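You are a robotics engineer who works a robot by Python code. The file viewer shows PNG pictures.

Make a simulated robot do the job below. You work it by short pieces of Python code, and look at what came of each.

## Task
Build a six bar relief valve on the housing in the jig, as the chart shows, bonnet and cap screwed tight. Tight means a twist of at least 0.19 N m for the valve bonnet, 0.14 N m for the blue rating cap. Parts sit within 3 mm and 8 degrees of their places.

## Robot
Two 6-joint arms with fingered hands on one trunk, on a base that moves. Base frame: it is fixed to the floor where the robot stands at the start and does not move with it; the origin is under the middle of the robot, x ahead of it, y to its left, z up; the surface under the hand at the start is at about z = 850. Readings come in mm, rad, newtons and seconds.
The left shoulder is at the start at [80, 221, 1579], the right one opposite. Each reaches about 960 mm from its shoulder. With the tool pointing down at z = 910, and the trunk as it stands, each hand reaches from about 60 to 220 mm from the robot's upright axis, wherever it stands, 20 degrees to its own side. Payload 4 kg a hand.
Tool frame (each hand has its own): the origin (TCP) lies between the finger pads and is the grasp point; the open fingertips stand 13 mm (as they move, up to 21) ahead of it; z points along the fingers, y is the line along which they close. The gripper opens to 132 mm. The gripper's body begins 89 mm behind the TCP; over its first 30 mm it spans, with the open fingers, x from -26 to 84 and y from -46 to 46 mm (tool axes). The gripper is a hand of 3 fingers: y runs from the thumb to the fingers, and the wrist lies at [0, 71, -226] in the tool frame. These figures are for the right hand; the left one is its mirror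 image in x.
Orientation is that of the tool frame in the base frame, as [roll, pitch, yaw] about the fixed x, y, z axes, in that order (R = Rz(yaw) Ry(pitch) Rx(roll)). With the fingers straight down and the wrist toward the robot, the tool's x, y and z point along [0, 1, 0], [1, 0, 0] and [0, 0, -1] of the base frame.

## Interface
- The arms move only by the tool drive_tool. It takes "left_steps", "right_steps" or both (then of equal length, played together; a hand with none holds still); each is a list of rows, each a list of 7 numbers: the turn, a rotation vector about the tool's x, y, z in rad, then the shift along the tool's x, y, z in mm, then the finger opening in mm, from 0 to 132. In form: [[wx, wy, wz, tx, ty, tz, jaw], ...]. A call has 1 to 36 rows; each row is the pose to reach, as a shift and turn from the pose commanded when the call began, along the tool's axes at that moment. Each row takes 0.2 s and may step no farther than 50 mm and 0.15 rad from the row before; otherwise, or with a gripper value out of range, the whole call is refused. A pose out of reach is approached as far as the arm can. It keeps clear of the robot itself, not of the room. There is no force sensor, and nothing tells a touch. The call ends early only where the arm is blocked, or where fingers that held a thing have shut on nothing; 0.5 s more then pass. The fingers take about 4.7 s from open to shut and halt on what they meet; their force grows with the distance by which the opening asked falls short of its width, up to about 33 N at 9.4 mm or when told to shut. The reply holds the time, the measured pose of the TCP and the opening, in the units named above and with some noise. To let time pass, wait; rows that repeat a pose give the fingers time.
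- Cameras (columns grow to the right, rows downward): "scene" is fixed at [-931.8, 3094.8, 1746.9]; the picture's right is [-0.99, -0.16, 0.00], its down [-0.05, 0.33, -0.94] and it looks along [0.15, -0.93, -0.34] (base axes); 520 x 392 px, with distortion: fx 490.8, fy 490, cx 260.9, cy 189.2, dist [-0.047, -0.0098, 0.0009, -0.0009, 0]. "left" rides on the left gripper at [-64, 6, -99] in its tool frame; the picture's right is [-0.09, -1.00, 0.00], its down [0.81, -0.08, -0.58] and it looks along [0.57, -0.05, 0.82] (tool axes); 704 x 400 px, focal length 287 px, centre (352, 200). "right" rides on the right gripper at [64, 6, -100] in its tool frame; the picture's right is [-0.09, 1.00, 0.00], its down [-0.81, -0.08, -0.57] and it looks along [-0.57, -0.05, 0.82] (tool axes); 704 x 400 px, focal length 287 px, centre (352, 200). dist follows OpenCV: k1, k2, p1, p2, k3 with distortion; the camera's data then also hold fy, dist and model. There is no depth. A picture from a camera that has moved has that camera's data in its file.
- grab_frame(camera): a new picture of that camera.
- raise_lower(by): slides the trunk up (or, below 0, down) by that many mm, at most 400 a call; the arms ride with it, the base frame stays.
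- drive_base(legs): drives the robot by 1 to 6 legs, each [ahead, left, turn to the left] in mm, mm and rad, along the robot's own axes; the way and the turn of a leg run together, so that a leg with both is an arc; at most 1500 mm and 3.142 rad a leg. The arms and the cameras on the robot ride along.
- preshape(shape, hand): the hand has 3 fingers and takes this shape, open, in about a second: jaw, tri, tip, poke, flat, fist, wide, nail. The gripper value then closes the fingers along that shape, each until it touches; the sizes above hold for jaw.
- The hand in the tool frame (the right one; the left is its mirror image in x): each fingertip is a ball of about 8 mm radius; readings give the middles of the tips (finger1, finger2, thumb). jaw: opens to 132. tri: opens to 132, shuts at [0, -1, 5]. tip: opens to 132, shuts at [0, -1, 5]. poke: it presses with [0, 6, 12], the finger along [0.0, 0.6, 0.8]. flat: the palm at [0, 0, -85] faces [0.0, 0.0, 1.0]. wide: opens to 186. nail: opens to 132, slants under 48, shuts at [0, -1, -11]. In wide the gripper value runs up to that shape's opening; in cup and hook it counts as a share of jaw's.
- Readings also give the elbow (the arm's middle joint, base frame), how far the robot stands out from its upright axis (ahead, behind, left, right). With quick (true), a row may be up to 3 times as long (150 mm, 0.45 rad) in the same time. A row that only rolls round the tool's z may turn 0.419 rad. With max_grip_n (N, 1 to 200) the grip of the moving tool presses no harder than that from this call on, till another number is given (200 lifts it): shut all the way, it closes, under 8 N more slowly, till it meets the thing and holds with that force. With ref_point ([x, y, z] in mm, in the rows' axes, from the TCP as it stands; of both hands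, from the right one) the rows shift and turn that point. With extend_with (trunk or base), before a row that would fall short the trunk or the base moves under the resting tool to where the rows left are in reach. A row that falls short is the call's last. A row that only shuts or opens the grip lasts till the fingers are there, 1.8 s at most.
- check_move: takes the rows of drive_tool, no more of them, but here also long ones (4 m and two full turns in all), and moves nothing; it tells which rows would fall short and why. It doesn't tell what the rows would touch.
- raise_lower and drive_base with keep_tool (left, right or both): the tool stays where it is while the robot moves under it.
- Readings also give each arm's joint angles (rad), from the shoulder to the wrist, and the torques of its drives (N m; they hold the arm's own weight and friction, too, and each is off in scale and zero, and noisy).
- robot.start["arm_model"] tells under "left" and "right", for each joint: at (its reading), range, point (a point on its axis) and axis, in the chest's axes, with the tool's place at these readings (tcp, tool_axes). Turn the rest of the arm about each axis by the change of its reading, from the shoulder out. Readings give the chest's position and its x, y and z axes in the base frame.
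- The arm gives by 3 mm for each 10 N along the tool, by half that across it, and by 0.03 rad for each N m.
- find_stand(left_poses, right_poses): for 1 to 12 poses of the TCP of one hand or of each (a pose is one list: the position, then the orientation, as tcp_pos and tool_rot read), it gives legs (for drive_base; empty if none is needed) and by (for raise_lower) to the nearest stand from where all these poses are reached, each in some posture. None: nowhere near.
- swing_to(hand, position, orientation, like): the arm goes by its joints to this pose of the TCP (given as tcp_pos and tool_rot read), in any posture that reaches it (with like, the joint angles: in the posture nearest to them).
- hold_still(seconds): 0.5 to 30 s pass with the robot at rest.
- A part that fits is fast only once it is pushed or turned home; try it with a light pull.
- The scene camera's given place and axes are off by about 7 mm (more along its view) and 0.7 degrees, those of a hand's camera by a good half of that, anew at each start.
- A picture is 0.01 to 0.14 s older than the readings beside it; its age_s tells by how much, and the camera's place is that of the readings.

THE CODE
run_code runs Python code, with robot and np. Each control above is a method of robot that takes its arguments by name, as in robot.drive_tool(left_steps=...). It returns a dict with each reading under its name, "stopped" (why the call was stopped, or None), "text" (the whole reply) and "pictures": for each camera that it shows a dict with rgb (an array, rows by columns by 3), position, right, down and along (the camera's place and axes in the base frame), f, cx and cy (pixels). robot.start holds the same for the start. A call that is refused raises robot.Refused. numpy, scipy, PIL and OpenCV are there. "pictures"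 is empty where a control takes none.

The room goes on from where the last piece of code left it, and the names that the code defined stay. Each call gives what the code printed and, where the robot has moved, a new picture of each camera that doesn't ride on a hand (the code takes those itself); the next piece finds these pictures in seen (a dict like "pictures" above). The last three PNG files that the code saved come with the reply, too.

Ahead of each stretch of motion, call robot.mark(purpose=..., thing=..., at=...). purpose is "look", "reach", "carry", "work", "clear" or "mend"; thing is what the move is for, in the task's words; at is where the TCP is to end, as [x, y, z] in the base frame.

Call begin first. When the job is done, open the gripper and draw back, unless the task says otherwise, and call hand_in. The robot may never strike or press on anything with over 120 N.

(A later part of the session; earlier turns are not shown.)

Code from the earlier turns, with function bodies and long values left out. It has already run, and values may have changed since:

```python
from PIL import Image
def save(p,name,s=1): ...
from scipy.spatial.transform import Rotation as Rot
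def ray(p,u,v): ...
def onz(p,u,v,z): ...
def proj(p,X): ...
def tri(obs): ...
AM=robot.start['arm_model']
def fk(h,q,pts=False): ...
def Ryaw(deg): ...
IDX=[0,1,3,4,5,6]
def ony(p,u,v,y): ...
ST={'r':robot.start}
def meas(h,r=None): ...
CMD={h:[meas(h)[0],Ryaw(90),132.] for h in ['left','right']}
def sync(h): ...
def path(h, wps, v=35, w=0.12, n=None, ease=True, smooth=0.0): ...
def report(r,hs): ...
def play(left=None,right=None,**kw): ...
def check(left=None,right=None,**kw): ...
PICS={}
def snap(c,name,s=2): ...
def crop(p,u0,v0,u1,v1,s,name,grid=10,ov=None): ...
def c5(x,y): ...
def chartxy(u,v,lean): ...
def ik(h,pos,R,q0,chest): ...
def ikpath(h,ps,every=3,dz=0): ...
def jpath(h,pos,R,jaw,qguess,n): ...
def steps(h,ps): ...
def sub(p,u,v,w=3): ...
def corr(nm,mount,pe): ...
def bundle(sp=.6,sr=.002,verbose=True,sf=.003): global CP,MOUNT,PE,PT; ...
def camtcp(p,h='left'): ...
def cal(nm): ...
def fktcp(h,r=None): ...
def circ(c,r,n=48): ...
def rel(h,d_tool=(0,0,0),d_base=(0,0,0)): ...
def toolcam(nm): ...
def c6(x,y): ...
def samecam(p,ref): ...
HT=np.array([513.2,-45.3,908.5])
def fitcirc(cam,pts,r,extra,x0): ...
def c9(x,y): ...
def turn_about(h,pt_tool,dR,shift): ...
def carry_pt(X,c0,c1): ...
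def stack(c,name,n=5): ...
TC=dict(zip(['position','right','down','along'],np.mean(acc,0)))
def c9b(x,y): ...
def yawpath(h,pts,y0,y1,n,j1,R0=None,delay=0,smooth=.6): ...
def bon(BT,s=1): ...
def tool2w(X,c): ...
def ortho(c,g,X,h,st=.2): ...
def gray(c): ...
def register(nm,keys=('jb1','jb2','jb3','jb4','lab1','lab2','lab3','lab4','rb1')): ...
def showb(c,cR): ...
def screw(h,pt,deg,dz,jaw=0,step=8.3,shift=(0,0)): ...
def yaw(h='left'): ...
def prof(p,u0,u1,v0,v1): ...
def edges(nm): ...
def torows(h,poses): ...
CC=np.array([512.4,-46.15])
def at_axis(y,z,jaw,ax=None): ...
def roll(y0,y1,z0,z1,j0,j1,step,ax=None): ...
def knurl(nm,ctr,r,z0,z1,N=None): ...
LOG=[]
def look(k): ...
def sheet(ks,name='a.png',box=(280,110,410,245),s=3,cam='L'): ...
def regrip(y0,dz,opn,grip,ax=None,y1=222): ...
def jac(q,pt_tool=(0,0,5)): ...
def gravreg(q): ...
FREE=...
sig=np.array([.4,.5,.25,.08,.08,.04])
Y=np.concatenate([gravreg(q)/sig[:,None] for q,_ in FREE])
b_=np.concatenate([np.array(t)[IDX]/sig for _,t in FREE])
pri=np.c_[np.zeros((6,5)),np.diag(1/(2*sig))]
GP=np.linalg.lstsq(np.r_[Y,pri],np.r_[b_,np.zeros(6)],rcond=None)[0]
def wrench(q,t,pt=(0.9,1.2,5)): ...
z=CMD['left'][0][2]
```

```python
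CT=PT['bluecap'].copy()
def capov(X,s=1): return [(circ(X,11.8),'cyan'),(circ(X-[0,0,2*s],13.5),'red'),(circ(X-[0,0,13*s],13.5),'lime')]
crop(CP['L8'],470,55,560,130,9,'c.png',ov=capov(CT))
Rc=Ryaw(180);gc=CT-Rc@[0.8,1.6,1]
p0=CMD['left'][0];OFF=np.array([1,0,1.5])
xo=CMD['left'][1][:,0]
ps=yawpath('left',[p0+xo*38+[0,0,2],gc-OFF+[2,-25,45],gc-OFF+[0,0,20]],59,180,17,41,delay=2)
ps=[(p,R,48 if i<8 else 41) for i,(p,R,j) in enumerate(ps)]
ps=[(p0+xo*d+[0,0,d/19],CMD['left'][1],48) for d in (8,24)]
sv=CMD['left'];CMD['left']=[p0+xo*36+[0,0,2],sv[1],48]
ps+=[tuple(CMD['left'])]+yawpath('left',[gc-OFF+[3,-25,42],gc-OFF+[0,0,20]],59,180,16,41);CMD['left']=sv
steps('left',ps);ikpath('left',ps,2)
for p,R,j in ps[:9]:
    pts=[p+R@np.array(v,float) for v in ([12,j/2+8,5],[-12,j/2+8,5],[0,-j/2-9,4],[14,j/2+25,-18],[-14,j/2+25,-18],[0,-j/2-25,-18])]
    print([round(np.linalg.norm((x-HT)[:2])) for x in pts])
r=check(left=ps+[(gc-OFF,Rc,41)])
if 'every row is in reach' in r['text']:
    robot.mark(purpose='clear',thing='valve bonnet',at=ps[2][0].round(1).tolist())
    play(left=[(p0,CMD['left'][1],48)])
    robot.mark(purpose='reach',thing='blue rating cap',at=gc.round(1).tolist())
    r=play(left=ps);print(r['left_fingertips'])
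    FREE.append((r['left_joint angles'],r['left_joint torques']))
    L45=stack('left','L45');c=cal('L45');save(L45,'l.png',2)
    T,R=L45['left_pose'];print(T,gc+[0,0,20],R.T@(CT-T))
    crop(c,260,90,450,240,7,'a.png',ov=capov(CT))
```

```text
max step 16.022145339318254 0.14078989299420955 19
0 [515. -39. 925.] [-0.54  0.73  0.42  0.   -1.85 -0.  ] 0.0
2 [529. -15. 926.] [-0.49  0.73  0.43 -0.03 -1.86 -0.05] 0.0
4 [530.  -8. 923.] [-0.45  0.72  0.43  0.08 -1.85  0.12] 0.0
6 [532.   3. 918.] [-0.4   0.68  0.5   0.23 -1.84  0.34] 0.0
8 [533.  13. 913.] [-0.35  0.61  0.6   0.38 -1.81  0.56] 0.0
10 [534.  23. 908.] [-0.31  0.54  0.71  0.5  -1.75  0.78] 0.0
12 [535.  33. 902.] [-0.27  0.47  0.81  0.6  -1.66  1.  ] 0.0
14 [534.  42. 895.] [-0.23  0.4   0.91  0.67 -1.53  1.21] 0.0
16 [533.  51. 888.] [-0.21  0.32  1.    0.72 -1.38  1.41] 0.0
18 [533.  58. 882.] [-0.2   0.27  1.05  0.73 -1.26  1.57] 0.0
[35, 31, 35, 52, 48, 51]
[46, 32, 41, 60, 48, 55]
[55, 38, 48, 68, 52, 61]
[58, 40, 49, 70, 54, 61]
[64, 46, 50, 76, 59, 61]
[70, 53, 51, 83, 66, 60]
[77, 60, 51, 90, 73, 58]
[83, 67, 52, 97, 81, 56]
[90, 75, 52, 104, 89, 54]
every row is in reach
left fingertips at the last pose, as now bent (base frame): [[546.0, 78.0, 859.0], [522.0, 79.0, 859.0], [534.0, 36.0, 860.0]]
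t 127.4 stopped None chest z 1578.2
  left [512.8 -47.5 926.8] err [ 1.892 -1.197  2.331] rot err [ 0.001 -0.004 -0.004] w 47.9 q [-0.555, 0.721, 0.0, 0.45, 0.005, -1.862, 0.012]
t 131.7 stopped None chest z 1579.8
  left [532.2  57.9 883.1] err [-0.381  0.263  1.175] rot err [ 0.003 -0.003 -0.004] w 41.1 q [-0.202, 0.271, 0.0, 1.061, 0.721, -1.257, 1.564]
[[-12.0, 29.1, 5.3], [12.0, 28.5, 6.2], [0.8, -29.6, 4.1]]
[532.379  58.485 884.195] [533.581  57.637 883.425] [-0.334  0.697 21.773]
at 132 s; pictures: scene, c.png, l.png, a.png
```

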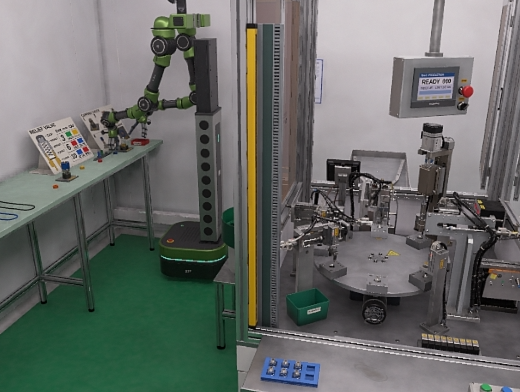

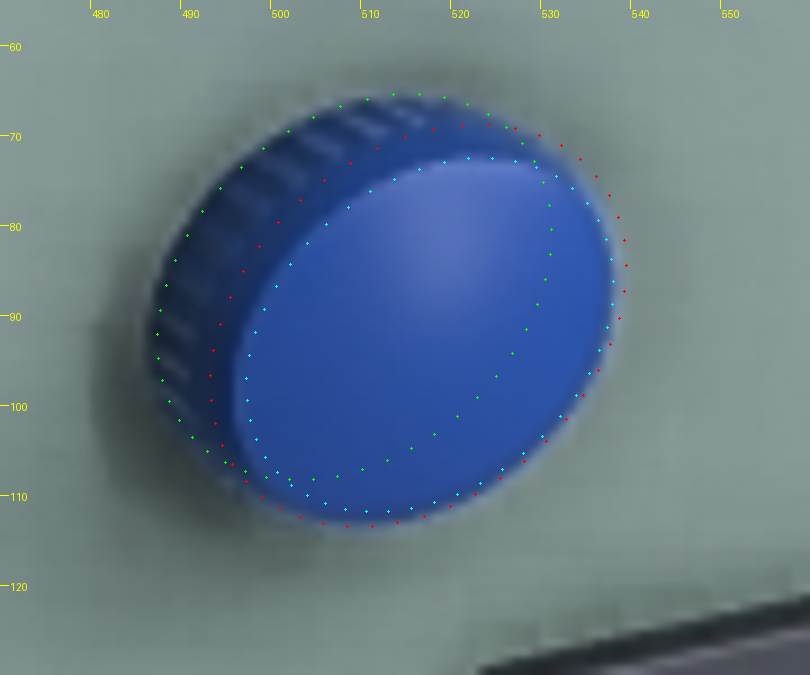

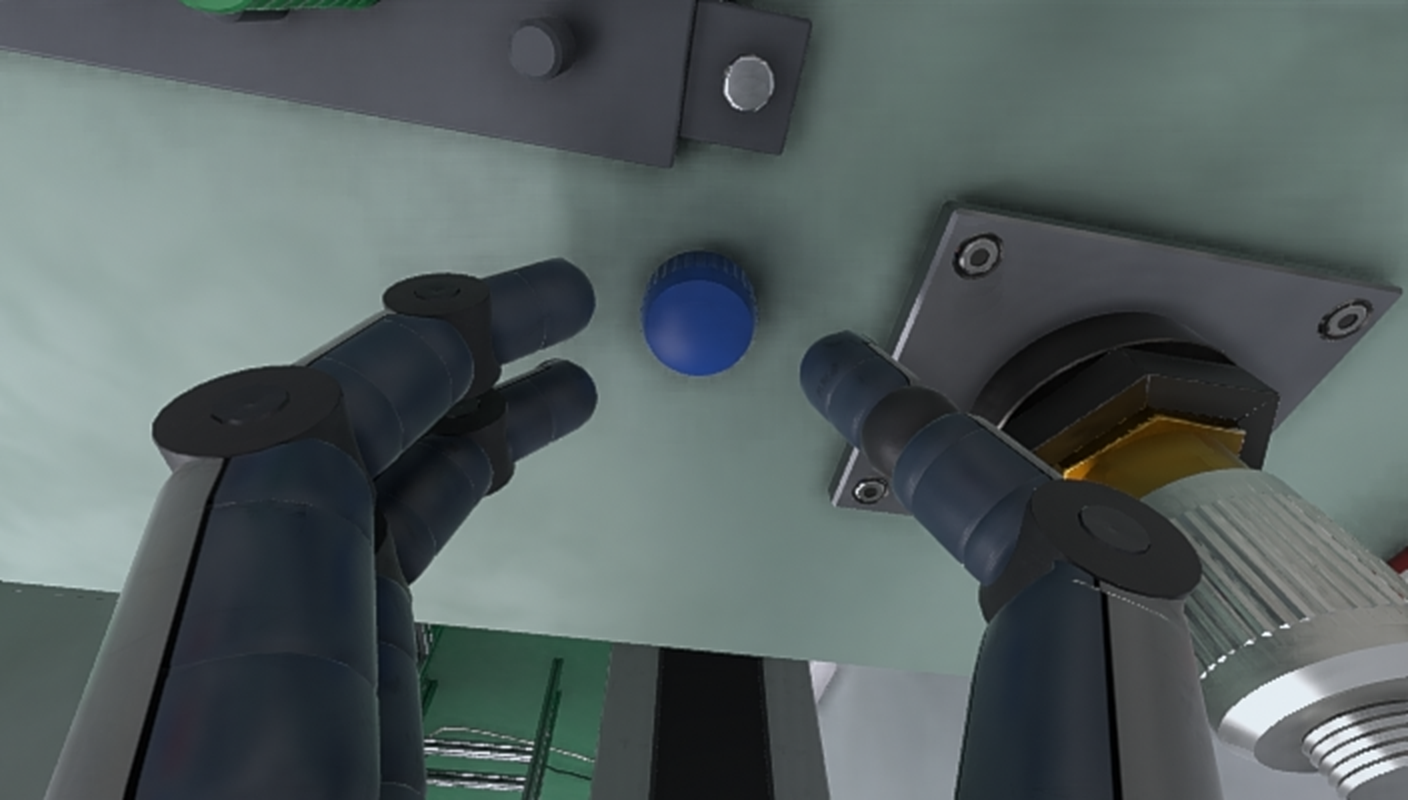

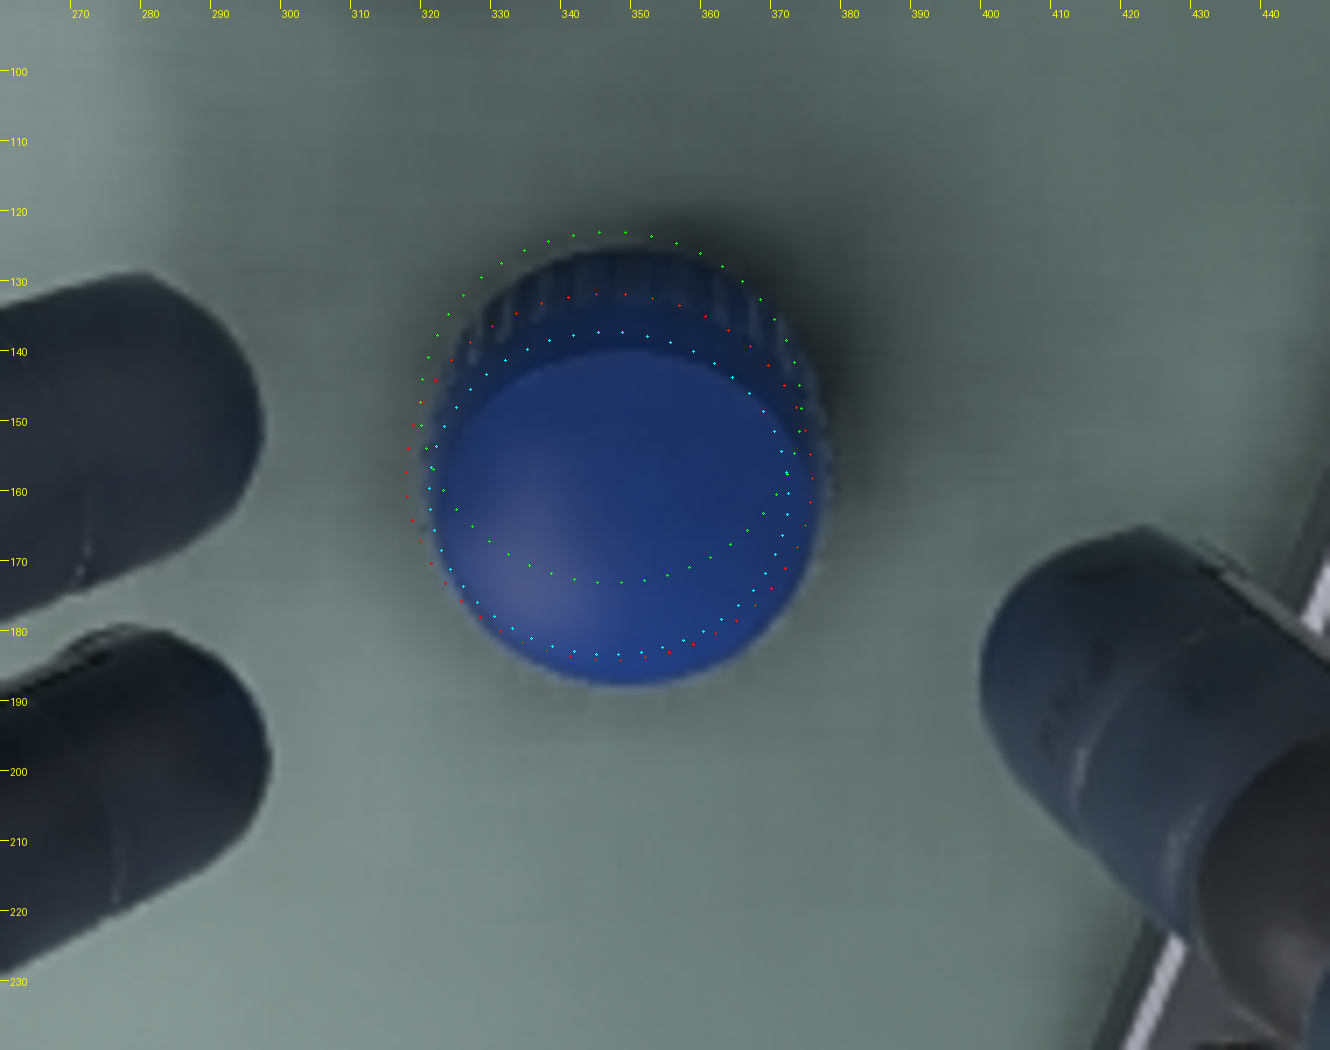

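```python
c=register('L45');Xw=onz(c,260+628/7,90+520/7,CT[2]);Xt=carry_pt(Xw,c,TC);print(Xw,Xt)
tlc=np.radians([-1.5,0,0]);Rc=Ryaw(180)@Rot.from_rotvec(tlc).as_matrix()
d=Xt-[0.8,1.6,1.0]
ps=path('left',[(rel('left',d),Rc,35)],v=8)
r=play(left=ps)
L46=stack('left','L46');print(L46['left_pose'][0],r['left_fingertips'],wrench(r['left_joint angles'],r['left_joint torques']))
c=register('L46');print(carry_pt(Xw,c,TC))
crop(toolcam('L46'),260,100,450,240,7,'a.png',ov=capov(np.array([0.8,1.6,1.0]),-1))
```

```text
reg [ 0.992  0.52  -1.295  0.002  0.001  0.001] [('jb1', 0.73), ('jb2', 0.85), ('jb3', 0.79)] rms px 0.1888678978048714
[533.179  58.497 862.425] [ 0.474 -0.415 20.349]
t 132.8 stopped None chest z 1579.9
  left [534.3  56.8 864.1] err [1.394 1.178 1.523] rot err [-0.004 -0.001 -0.002] w 36.4 q [-0.215, 0.305, 0.0, 0.96, 0.716, -1.199, 1.536]
[535.194  56.848 864.931] [[-12.0, 26.0, 4.9], [11.9, 24.4, 4.7], [-0.9, -26.0, 3.4]] (array([ 0.645, -1.572, -3.067, -0.002,  0.001,  0.017]), np.float64(0.05460550823037479))
reg [-0.036  0.91  -0.263  0.     0.001  0.001] [('jb1', 0.72), ('jb2', 0.84)] rms px 0.17037536189647998
[2.011 0.735 2.24 ]
at 133 s; pictures: scene, a.png
```

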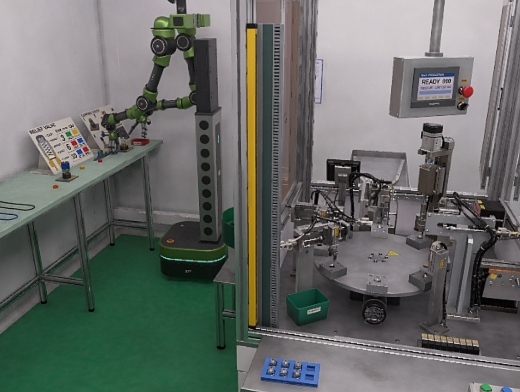

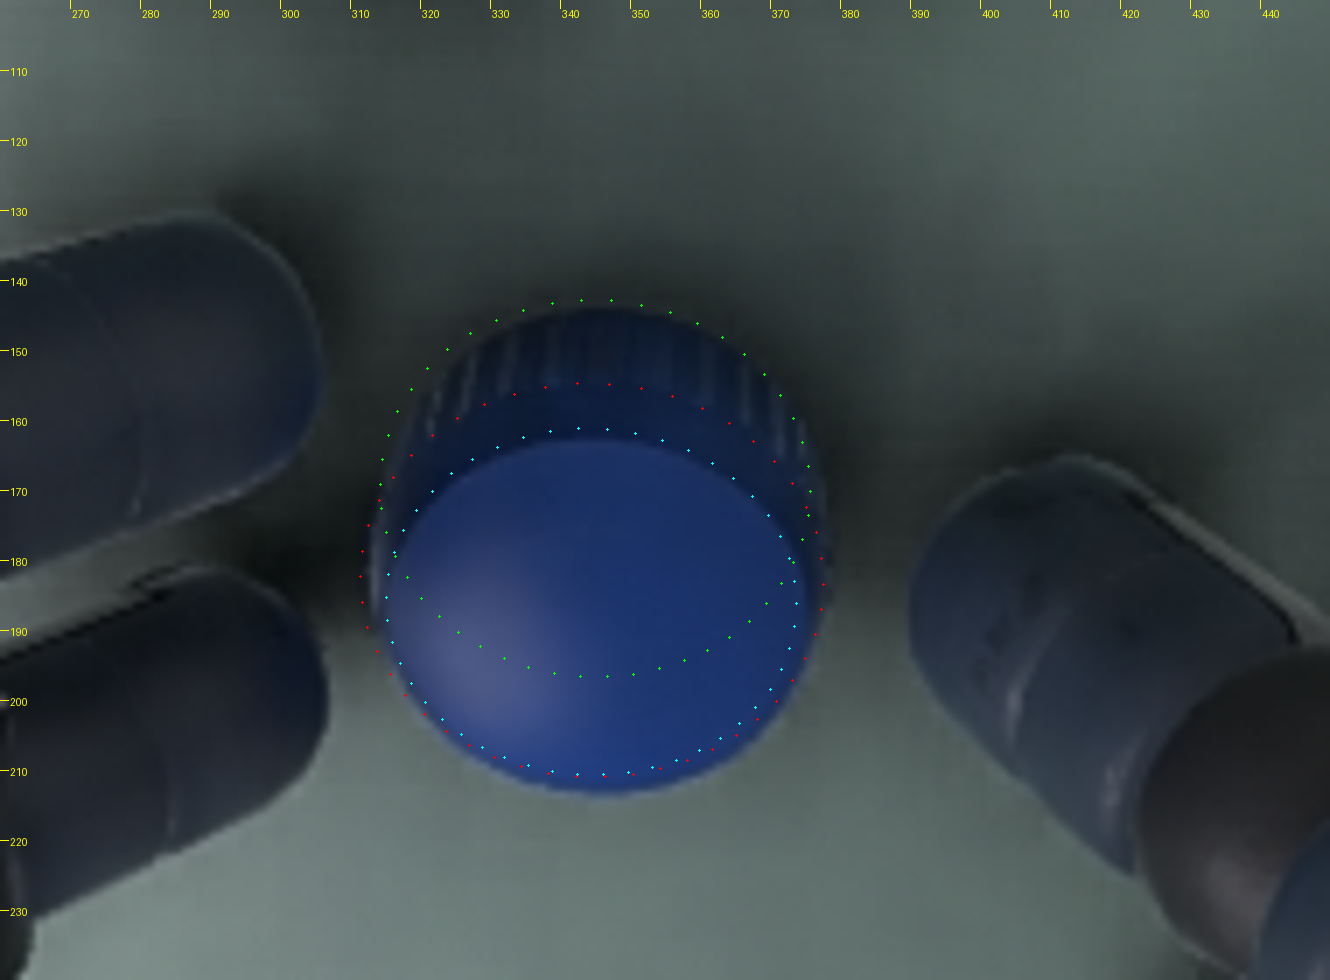

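```python
p0=rel('left',(1.2,-0.4,0.6))
r=play(left=[(p0,Rc,31),(p0,Rc,0)],max_grip_n=10)
L47=stack('left','L47');print(L47['left_pose'][0],r['left_fingertips'],wrench(r['left_joint angles'],r['left_joint torques']))
c=register('L47');print(carry_pt(Xw,c,TC))
crop(toolcam('L47'),260,100,450,240,7,'a.png',ov=capov(np.array([0.8,1.6,1.0]),-1))
R47=stack('right','R47');crop(R47,350,185,430,265,10,'b.png')
```

```text
t 134.1 stopped None chest z 1579.8
  left [533.2  56.3 863.2] err [1.494 1.062 1.234] rot err [-0.004 -0.001 -0.002] w 24.9 q [-0.218, 0.304, 0.0, 0.956, 0.716, -1.196, 1.536]
[534.394  56.248 862.931] [[-11.7, 18.8, 4.6], [12.2, 18.0, 3.9], [1.1, -16.7, 2.0]] (array([-0.12 , -0.03 , -1.26 , -0.022, -0.018,  0.023]), np.float64(0.05452992610502198))
reg [-0.789 -0.011 -0.037  0.     0.001  0.002] [('jb1', 0.66), ('jb2', 0.84)] rms px 0.27153220035377035
[0.51  2.082 0.458]
at 134 s; pictures: scene, a.png, b.png
```

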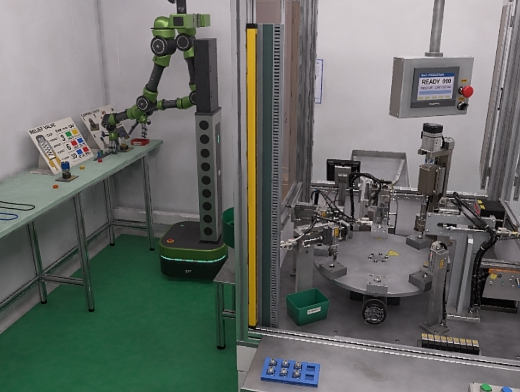

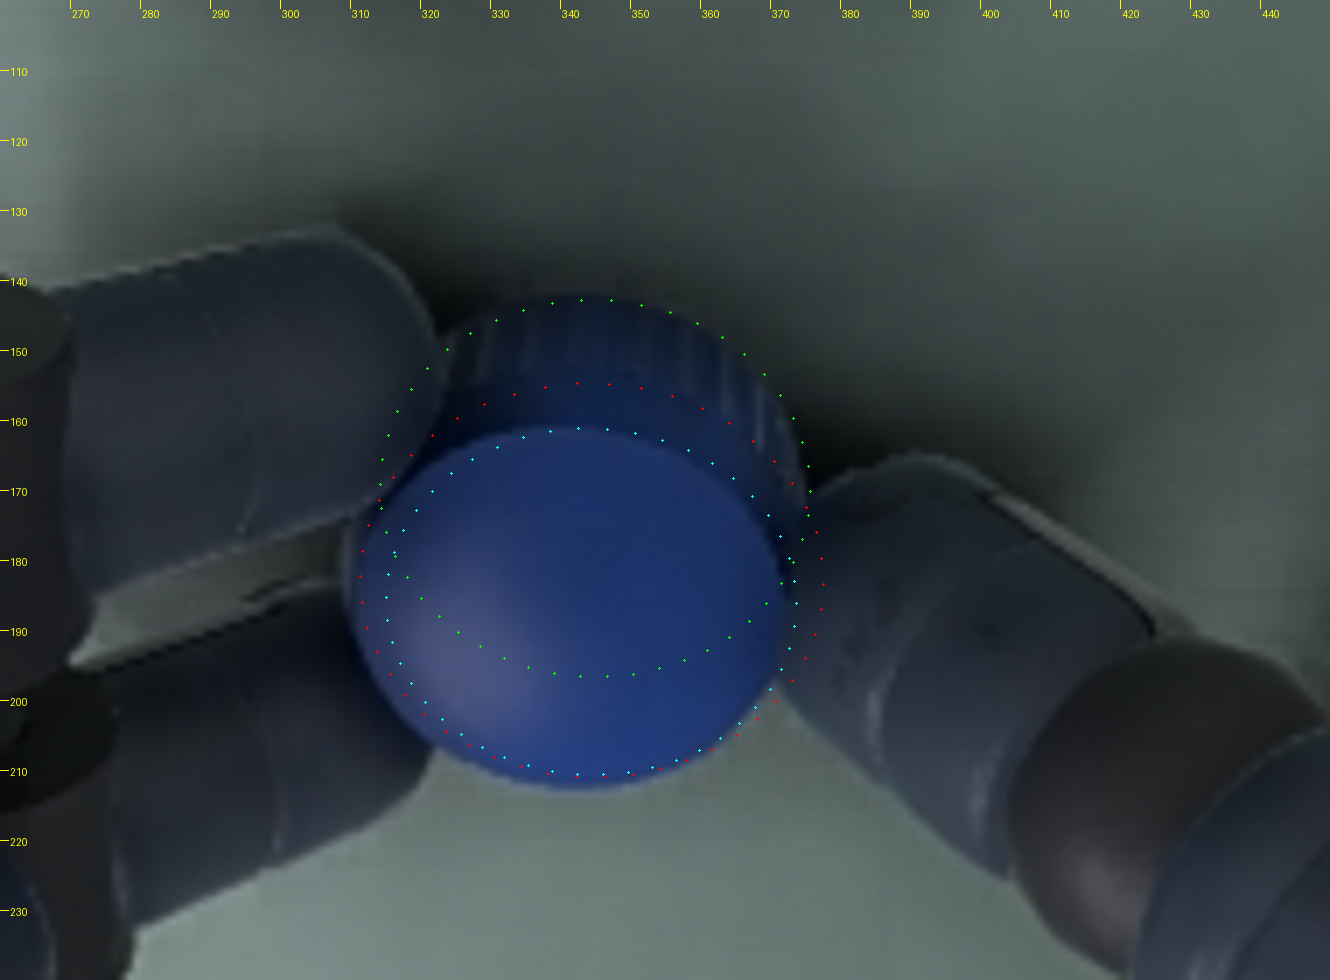

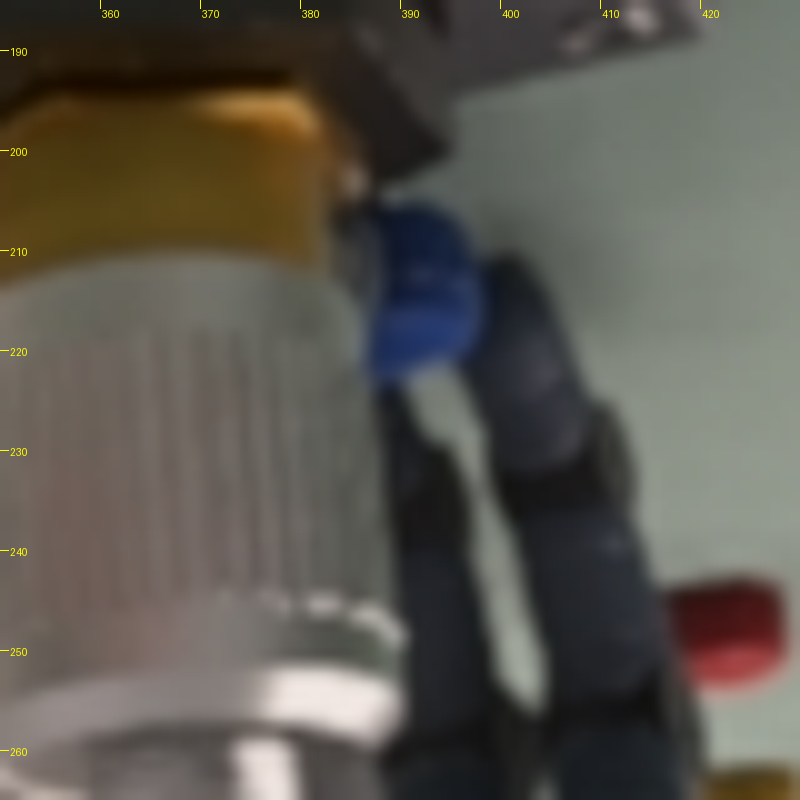

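```python
cb=np.array([0.6,2.55,13.5]);ct=np.array([0.6,2.9,0.5])
Rq=Ryaw(220)@Rot.from_rotvec(tlc).as_matrix()
tgt=np.r_[CC,944+6-1.2]-Rq@cb
p0=CMD['left'][0];sv=CMD['left']
ps=[(p0+[0,0,z],Rc,0) for z in (4,12)]
CMD['left']=[p0+[0,0,12],Rc,0]
ps+=yawpath('left',[p0+[-2,-12,70],tgt+[10,55,8],tgt+[2,10,7],tgt],180,220,10,0,R0=tlc,smooth=.7);CMD['left']=sv
ps.append(ps[-1])
steps('left',ps)
for p,R,j in ps:
    x=p+R@[0,-18,4];print(p.round(),round(np.linalg.norm((x-HT)[:2])),round(x[2]-9))
r=check(left=ps)
def showc(c,cR):
    print('cap bottom',tool2w(cb,c)-HT-[0,0,35.5],'top',tool2w(ct,c)-HT-[0,0,35.5])
    ov=[(circ(HT+[0,0,35.5],8.4),'cyan'),(circ(HT+[0,0,27.8],15),'cyan'),(circ(HT+[0,0,24.5],18),'cyan'),(circ(tool2w(cb,c),13.5),'lime'),(circ(tool2w(ct,c),12.2),'red')]
    crop(c,280,90,410,225,7,'a.png',ov=ov);crop(cR,325,225,415,315,11,'b.png',ov=ov)
if 'every row is in reach' in r['text']:
    robot.mark(purpose='carry',thing='blue rating cap',at=[515,-47,951])
    r=play(left=ps);print(r['left_fingertips'])
    L48=stack('left','L48');R48=stack('right','R48');c=register('L48');cR=samecam(R48,CP['R2']);showc(c,cR)
```

```text
max step 18.91928254208846 0.07757018897752611 13
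[532.  55. 866.] 85 852
[532.  55. 874.] 85 860
[531.  53. 883.] 83 870
[531.  49. 902.] 79 888
[530.  45. 920.] 75 906
[529.  37. 936.] 68 923
[527.  26. 951.] 58 937
[525.  12. 962.] 45 949
[523.  -4. 969.] 31 955
[520. -22. 969.] 18 956
[516. -40. 967.] 17 953
[515. -48. 962.] 21 949
[515. -48. 962.] 21 949
every row is in reach
left fingertips at the last pose, as now bent (base frame): [[513.0, -26.0, 961.0], [495.0, -42.0, 960.0], [527.0, -61.0, 962.0]]
t 137.1 stopped None chest z 1579.8
  left [513.4 -47.2 965.6] err [-1.325  0.788  3.371] rot err [ 0.004 -0.009 -0.008] w 23.6 q [-0.511, 0.175, 0.0, 1.44, 0.267, -0.986, 2.695]
[[-11.3, 18.1, 5.2], [12.2, 18.0, 3.9], [0.1, -16.5, 3.0]]
reg [-0.374 -0.717  1.267 -0.     0.     0.   ] [('jb1', 0.84), ('jb3', 0.88), ('lab2', 0.99)] rms px 0.1747700812642759
cap bottom [-1.799  0.881  8.318] top [-1.908  0.855 21.322]
at 137 s; pictures: scene, a.png, b.png
```

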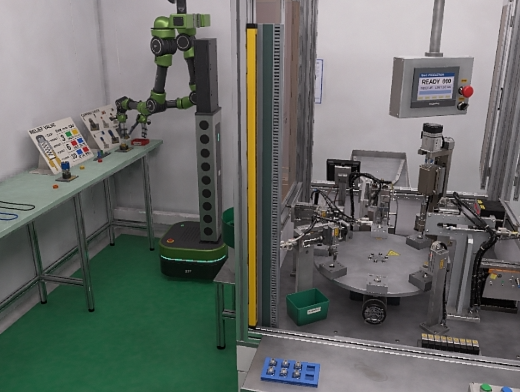

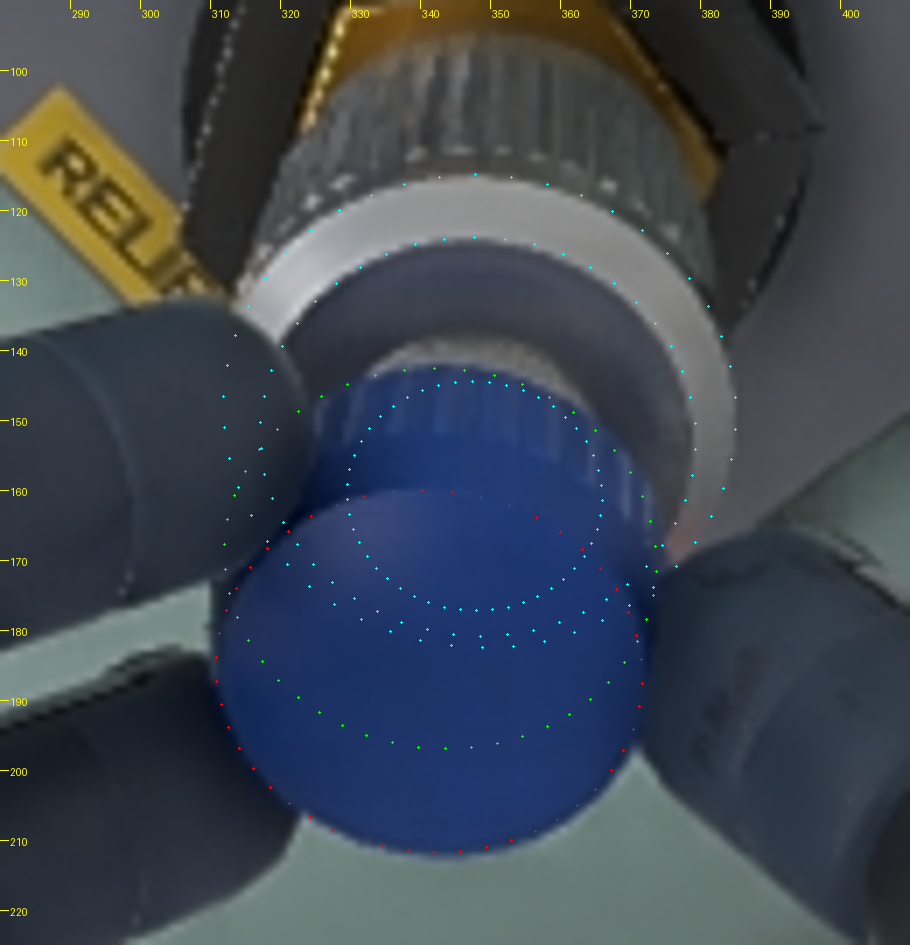

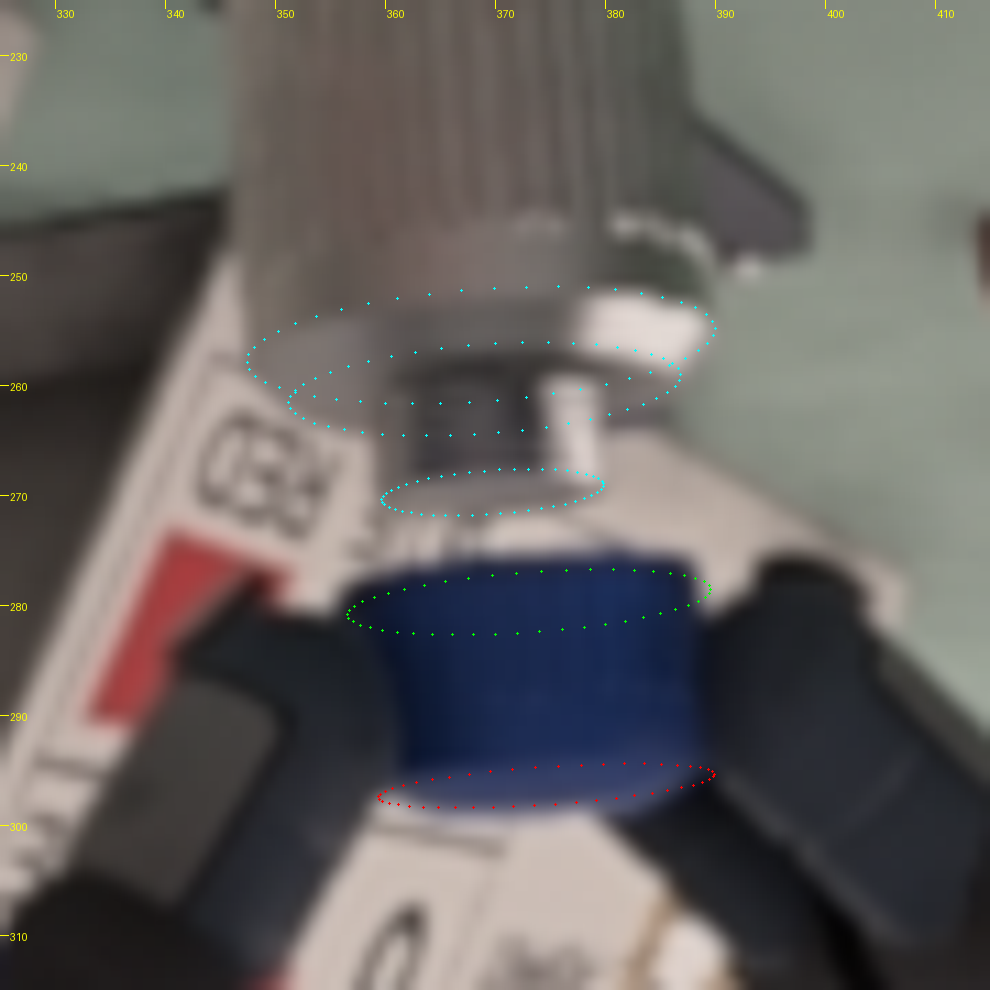

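```python
p0=CMD['left'][0]+[1.2,-0.6,0]
r=play(left=[(p0+[0,0,-z],Rq,0) for z in (2.5,5)])
FREE.append((r['left_joint angles'],r['left_joint torques']))
print(wrench(r['left_joint angles'],r['left_joint torques']))
L49=stack('left','L49');R49=stack('right','R49');c=register('L49');cR=samecam(R49,CP['R2']);showc(c,cR)
```

```text
t 137.9 stopped None chest z 1579.7
  left [517.9 -48.9 957.7] err [ 1.975 -0.312  0.471] rot err [ 0.004 -0.009 -0.008] w 23.6 q [-0.51, 0.183, 0.0, 1.408, 0.272, -0.965, 2.686]
(array([ 1.175, -0.897, -1.962, -0.047,  0.021, -0.048]), np.float64(0.06468368826790853))
reg [-0.919 -1.695  1.275 -0.     0.     0.   ] [('jb1', 0.82), ('jb3', 0.85), ('lab2', 0.98)] rms px 0.17499685622849342
cap bottom [ 1.356 -0.261  1.654] top [ 1.257 -0.285 14.658]
at 138 s; pictures: scene, a.png, b.png
```

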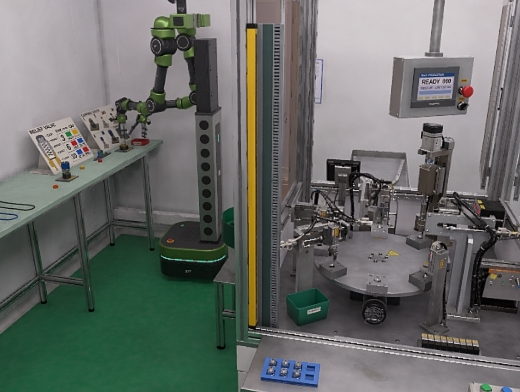

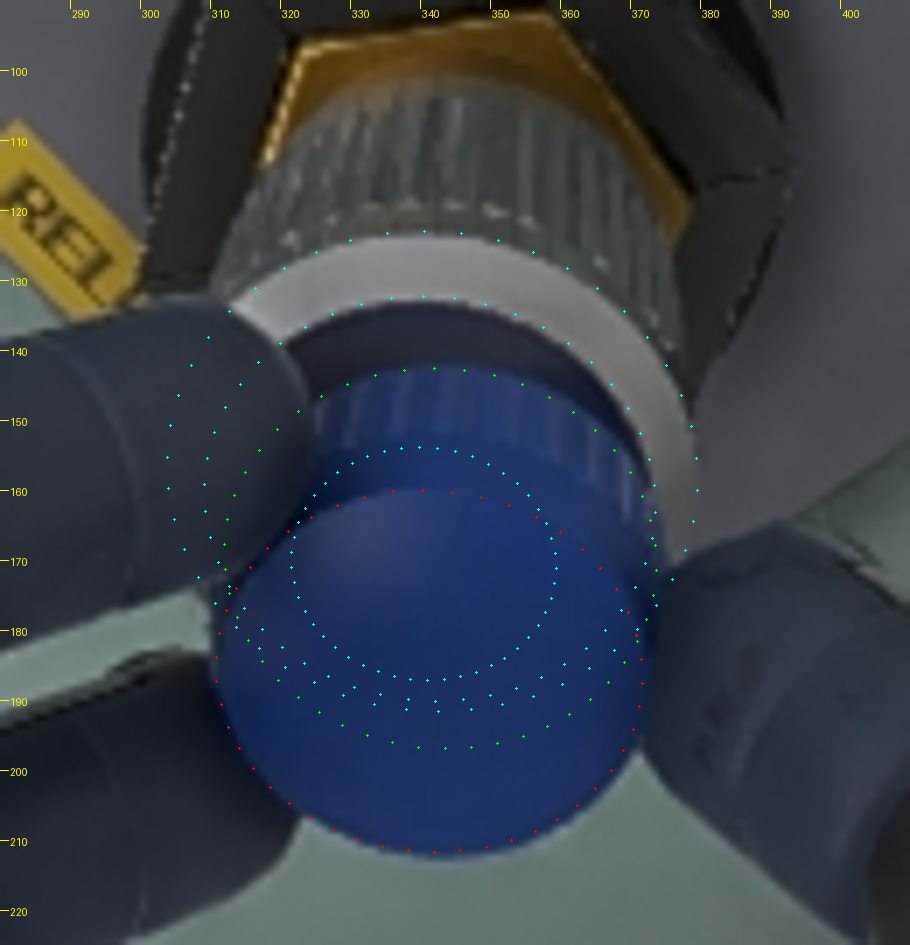

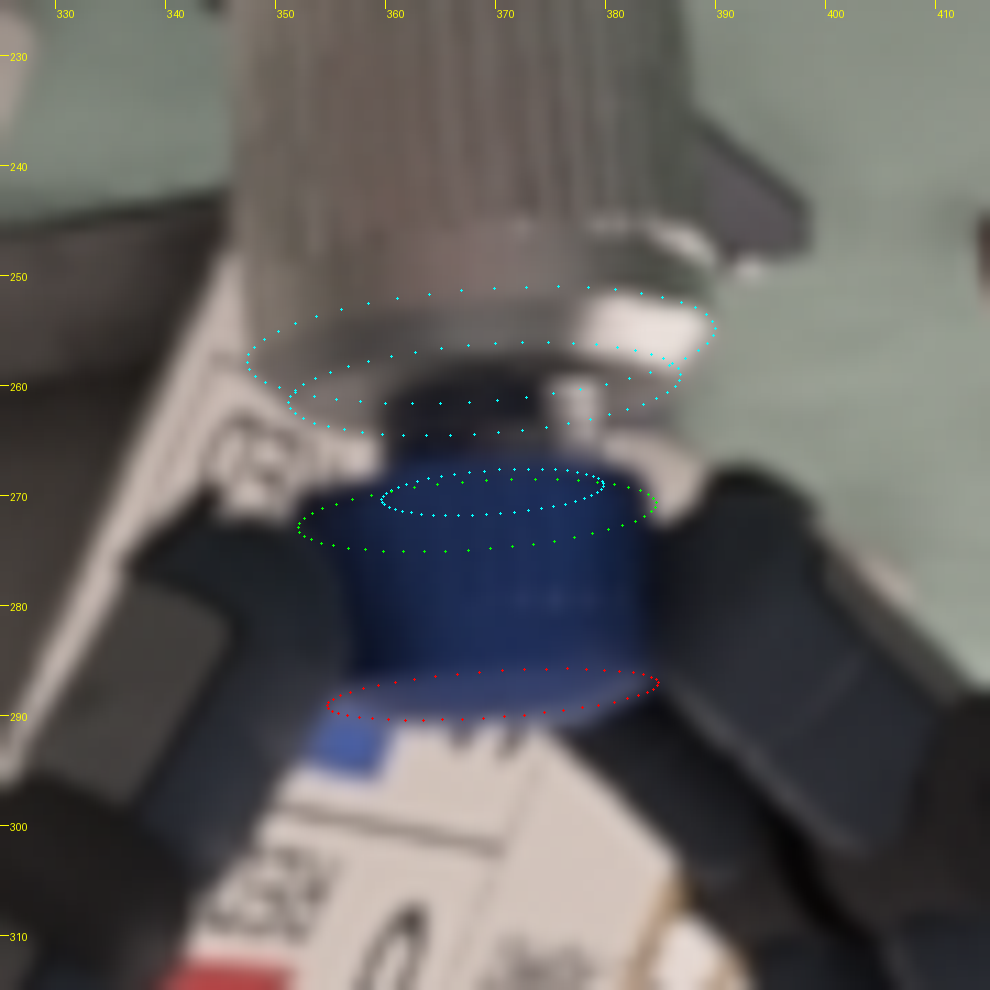

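```python
p0=CMD['left'][0]+[-1.4,0.35,0]
r=play(left=[(p0+[0,0,-z],Rq,0) for z in (0,1,3,5.5)])
print(wrench(r['left_joint angles'],r['left_joint torques']),r['left_fingertips'])
L50=stack('left','L50');R50=stack('right','R50');c=register('L50');cR=samecam(R50,CP['R2']);showc(c,cR)
```

```text
t 139.1 stopped None chest z 1578.3
  left [513.9 -47.7 956.2] err [-0.625  0.538  4.471] rot err [ 0.005 -0.01  -0.008] w 23.5 q [-0.511, 0.182, 0.0, 1.401, 0.271, -0.955, 2.686]
(array([ 0.776, -3.324, -6.099, -0.006,  0.009,  0.037]), np.float64(0.06498891238868798)) [[-11.3, 18.1, 5.2], [12.2, 18.0, 3.9], [0.1, -16.5, 3.0]]
reg [0.301 0.087 0.725 0.    0.    0.001] [('jb1', 0.85), ('jb3', 0.88), ('lab2', 0.98)] rms px 0.16642714567865513
cap bottom [-0.359  0.048 -1.215] top [-0.496  0.02  11.789]
at 139 s; pictures: scene, a.png, b.png
```

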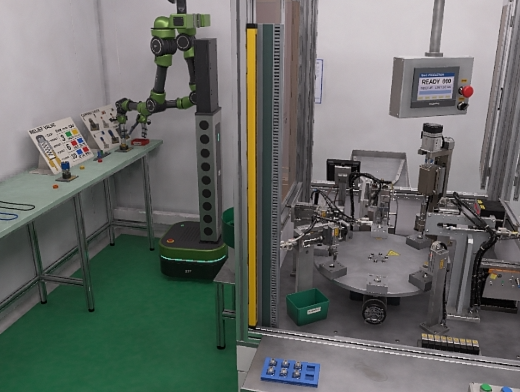

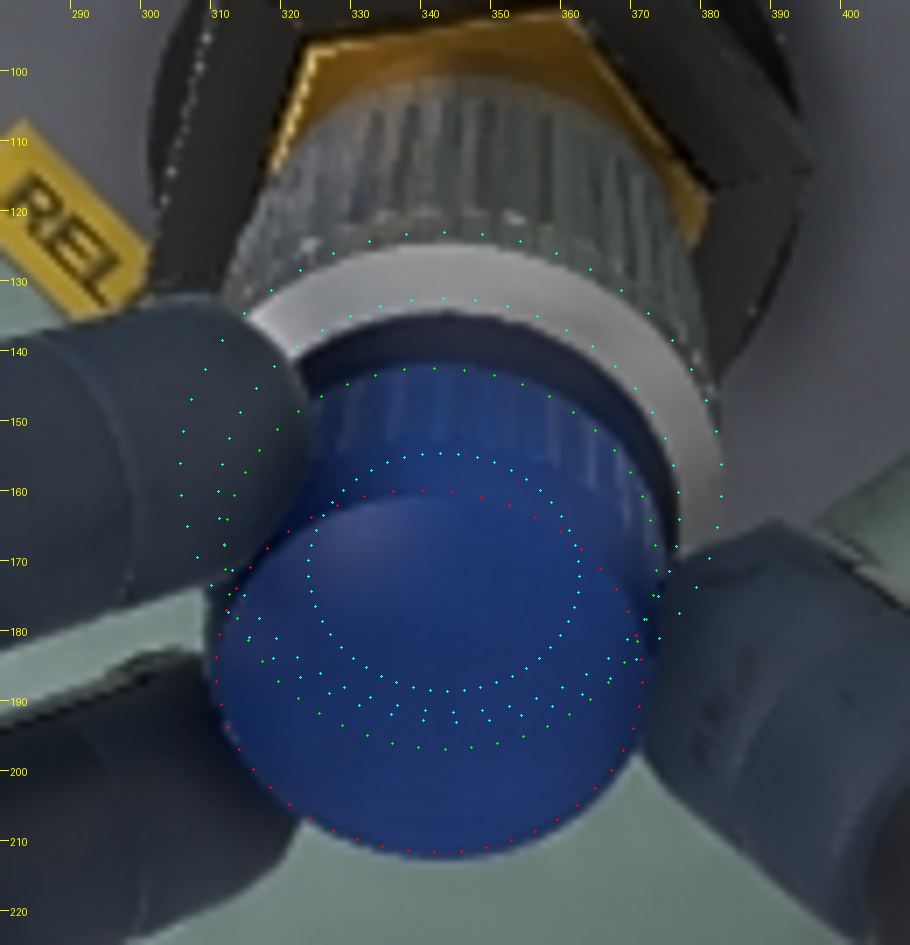

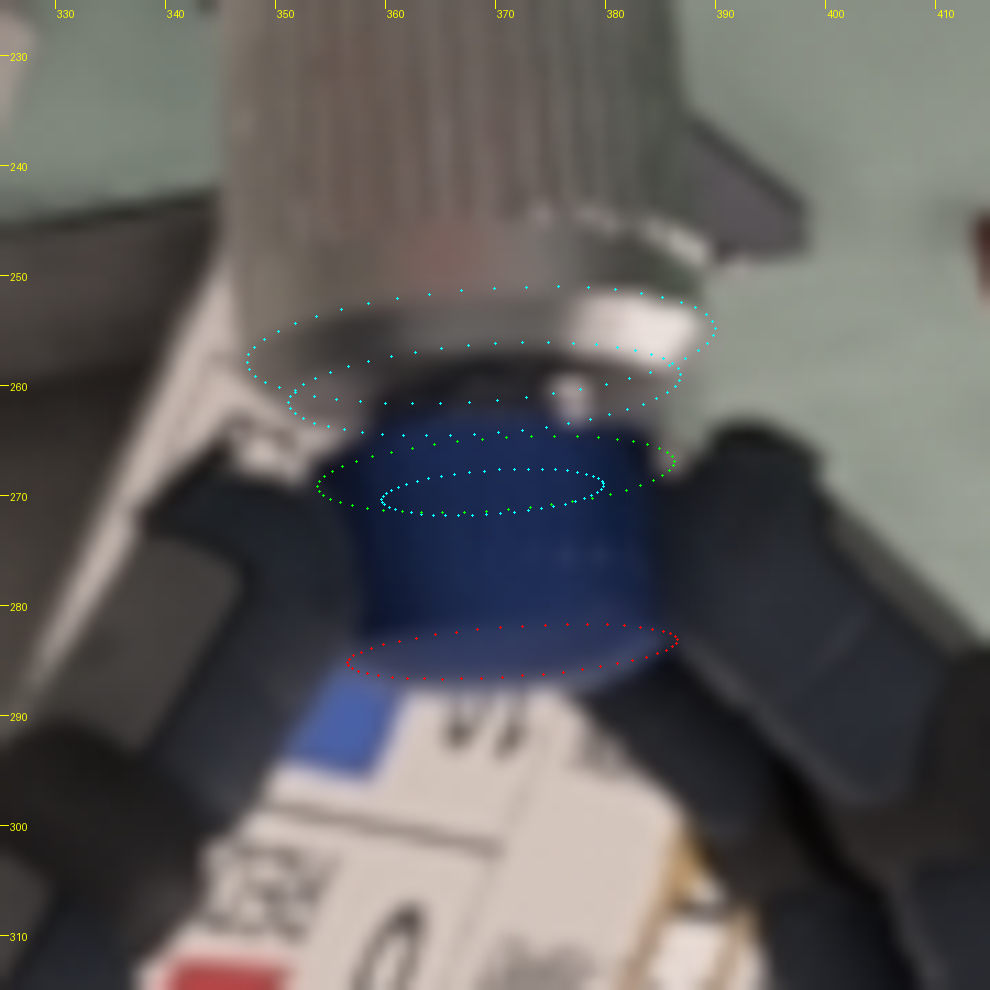

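```python
ps=screw('left',cb,165,0,shift=(0.4,0.7));ikpath('left',ps,3);r=check(left=ps)
ps2=screw('left',cb,328,-0.5,shift=(0.4,0.7),step=9.5);r=check(left=ps2)
print(ST['r']['text'].split('left joints allow')[1][:60])
```

```text
0 [514. -49. 952.] [-0.49  0.2   1.36  0.38 -1.    2.5 ] 0.0
3 [513. -49. 952.] [-0.45  0.26  1.29  0.6  -1.21  2.02] 0.0
6 [512. -49. 952.] [-0.43  0.33  1.18  0.67 -1.45  1.63] 0.0
9 [511. -49. 952.] [-0.44  0.42  1.04  0.64 -1.68  1.27] 0.0
12 [510. -48. 952.] [-0.46  0.51  0.91  0.51 -1.86  0.89] 0.0
15 [510. -46. 952.] [-0.5   0.58  0.79  0.31 -1.97  0.49] 0.0
18 [510. -45. 952.] [-0.54  0.62  0.72  0.05 -2.01  0.08] 1.3
19 [510. -45. 952.] [-0.56  0.62  0.72 -0.03 -2.01 -0.06] 1.5
left hand would fall short: row 19, 20 (row 19: joint 5 at its end (1 is at the shoulder); short by 2.0 mm and 0.14 rad; no clear posture reaches the last pose from here; it does with the base 0.0 mm ahead and -450.0 to the left; it does with the tool turned by [0.052, -0.262, 0.0] rad about the base axes; with extend_with the robot looks for a place from which the rows are in reach)
left fingertips at the last pose, as now bent (base frame): [[519.0, -65.0, 949.0], [533.0, -45.0, 950.0], [497.0, -35.0, 950.0]]
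left hand would fall short: row 17, 18 (row 17: joint 5 at its end (1 is at the shoulder); short by 3.0 mm and 0.07 rad; another posture of the arm reaches the last pose; with extend_with the robot looks for a place from which the rows are in reach)
left fingertips at the last pose, as now bent (base frame): [[503.0, -29.0, 949.0], [496.0, -52.0, 950.0], [533.0, -51.0, 950.0]]
 a turn about the tool's z of: [5.76, -0.175]
trunk travel l
at 139 s; pictures: scene
```

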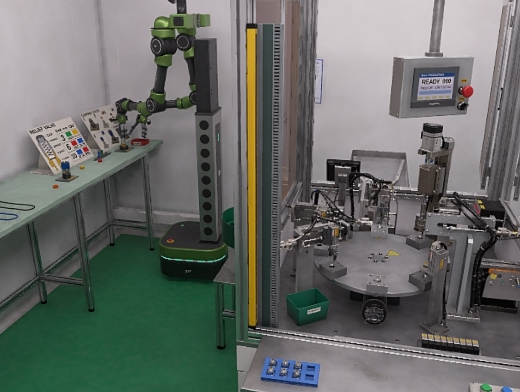

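```python
cen=CMD['left'][0]+CMD['left'][1]@cb;print(cen)
q=np.array([-0.56,0.62,0,0.72,-0.03,-2.0,-0.06]);chh=meas('left')[0]-fk('left',ST['r']['left_joint angles'])[0]
sv=AM['left']['range'][5];AM['left']['range'][5]=[-2.3,2.3]
for t in [-3,-1.5,0,1.5]:
    for dz in [0,-3,-9]:
        R=Ryaw(57)@Rot.from_euler('x',t,degrees=True).as_matrix()
        print(t,dz,ik('left',cen+[0,0,dz]-R@cb,R,q,chh)[0][5].round(3))
AM['left']['range'][5]=sv
CC=cen[:2]+[0.4,0.7];ax_c=np.array([0.6,2.6,5.])
z=CMD['left'][0][2]
for dz in (0,-2,-4,-9):
    print(dz);r=check(left=roll(220,-108,z+dz,z+dz-.5,0,0,10,ax_c))
```

```text
[512.2 -46.4 938.3]
-3 0 -2.019
-3 -3 -2.006
-3 -9 -1.981
-1.5 0 -2.016
-1.5 -3 -2.003
-1.5 -9 -1.975
0 0 -2.008
0 -3 -1.993
0 -9 -1.961
1.5 0 -1.993
1.5 -3 -1.975
1.5 -9 -1.936
0
every row is in reach
left fingertips at the last pose, as now bent (base frame): [[503.0, -29.0, 948.0], [495.0, -52.0, 949.0], [532.0, -51.0, 950.0]]
-2
every row is in reach
left fingertips at the last pose, as now bent (base frame): [[503.0, -29.0, 946.0], [495.0, -52.0, 947.0], [532.0, -51.0, 948.0]]
-4
every row is in reach
left fingertips at the last pose, as now bent (base frame): [[503.0, -29.0, 944.0], [495.0, -52.0, 945.0], [532.0, -51.0, 946.0]]
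-9
every row is in reach
left fingertips at the last pose, as now bent (base frame): [[503.0, -29.0, 939.0], [495.0, -52.0, 940.0], [532.0, -51.0, 941.0]]
at 139 s; pictures: scene
```

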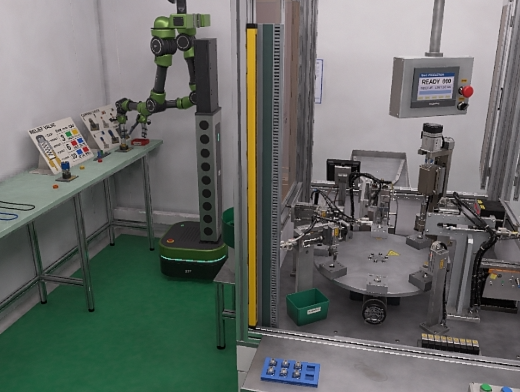

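```python
def capedge(nm):
    a=prof(PICS[nm],374,379,250,292);b=a[:,2]/(a.sum(1))
    hi=np.median(b[18:26]);m=(hi+.32)/2
    i=np.argmax(b>m);e0=250+i-1+(m-b[i-1])/(b[i]-b[i-1])+.5
    a=prof(PICS[nm],366,374,270,295);g=a[:,0];m=120;i=np.argmax(g>m);e1=270+i-1+(m-g[i-1])/(g[i]-g[i-1])+.5
    return round(float(e0),2),round(float(e1),2)
def look(k):
    r=ST['r'];L=stack('left','L%d'%k,4);R=stack('right','R%d'%k,4)
    print('   yaw',round(yaw()),'wrench',wrench(r['left_joint angles'],r['left_joint torques'],ax_c)[0],'tips',r['left_fingertips'],'edge',capedge('R%d'%k))
    LOG.append((k,yaw(),r['left_joint angles'],r['left_joint torques']))
def sheets(ks):
    for cam,box,s,name in (('L',(295,120,395,220),6 if len(ks)<3 else 5,'a.png'),('R',(335,235,405,300),9 if len(ks)<3 else 7,'b.png')):
        ims=[np.array(crop(PICS[cam+str(k)],*box,s,None,grid=10)) for k in ks]
        Image.fromarray(((np.concatenate(ims,1)/255.)**.7*255).astype(np.uint8)).save(name)
print(capedge('R50'))
ps=[]
for y in np.r_[216,np.arange(208,79,-8)]:
    f=np.interp(y,[80,165],[0,1]);R=Ryaw(y)@Rot.from_rotvec(tlc*f).as_matrix();g=np.interp(y,[180,220],[1,0])
    ps.append((np.r_[cen[:2]+g*np.array([.4,.7]),cen[2]]-R@cb,R,0))
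steps('left',ps);r=check(left=ps)
if 'every row is in reach' in r['text']:
    robot.mark(purpose='work',thing='blue rating cap',at=[514,-46,950])
    r=play(left=ps);look(51);sheets([50,51])
```

```text
(263.83, 287.73)
max step 0.41349983625663533 0.13964804426559946 18
every row is in reach
left fingertips at the last pose, as now bent (base frame): [[527.0, -61.0, 949.0], [531.0, -37.0, 950.0], [494.0, -43.0, 951.0]]
t 143.3 stopped None chest z 1578.0
  left [512.3 -45.4 954.7] err [2.315 0.448 2.9  ] rot err [ 0.005 -0.001 -0.003] w 23.0 q [-0.508, 0.609, 0.0, 0.744, 0.23, -2.011, 0.36]
   yaw 80 wrench [ 1.117 -0.384 -3.486  0.021  0.003 -0.081] tips [[-12.4, 17.0, 4.3], [12.0, 16.9, 5.3], [0.7, -18.0, 3.9]] edge (263.88, 287.12)
at 143 s; pictures: scene, a.png, b.png
```

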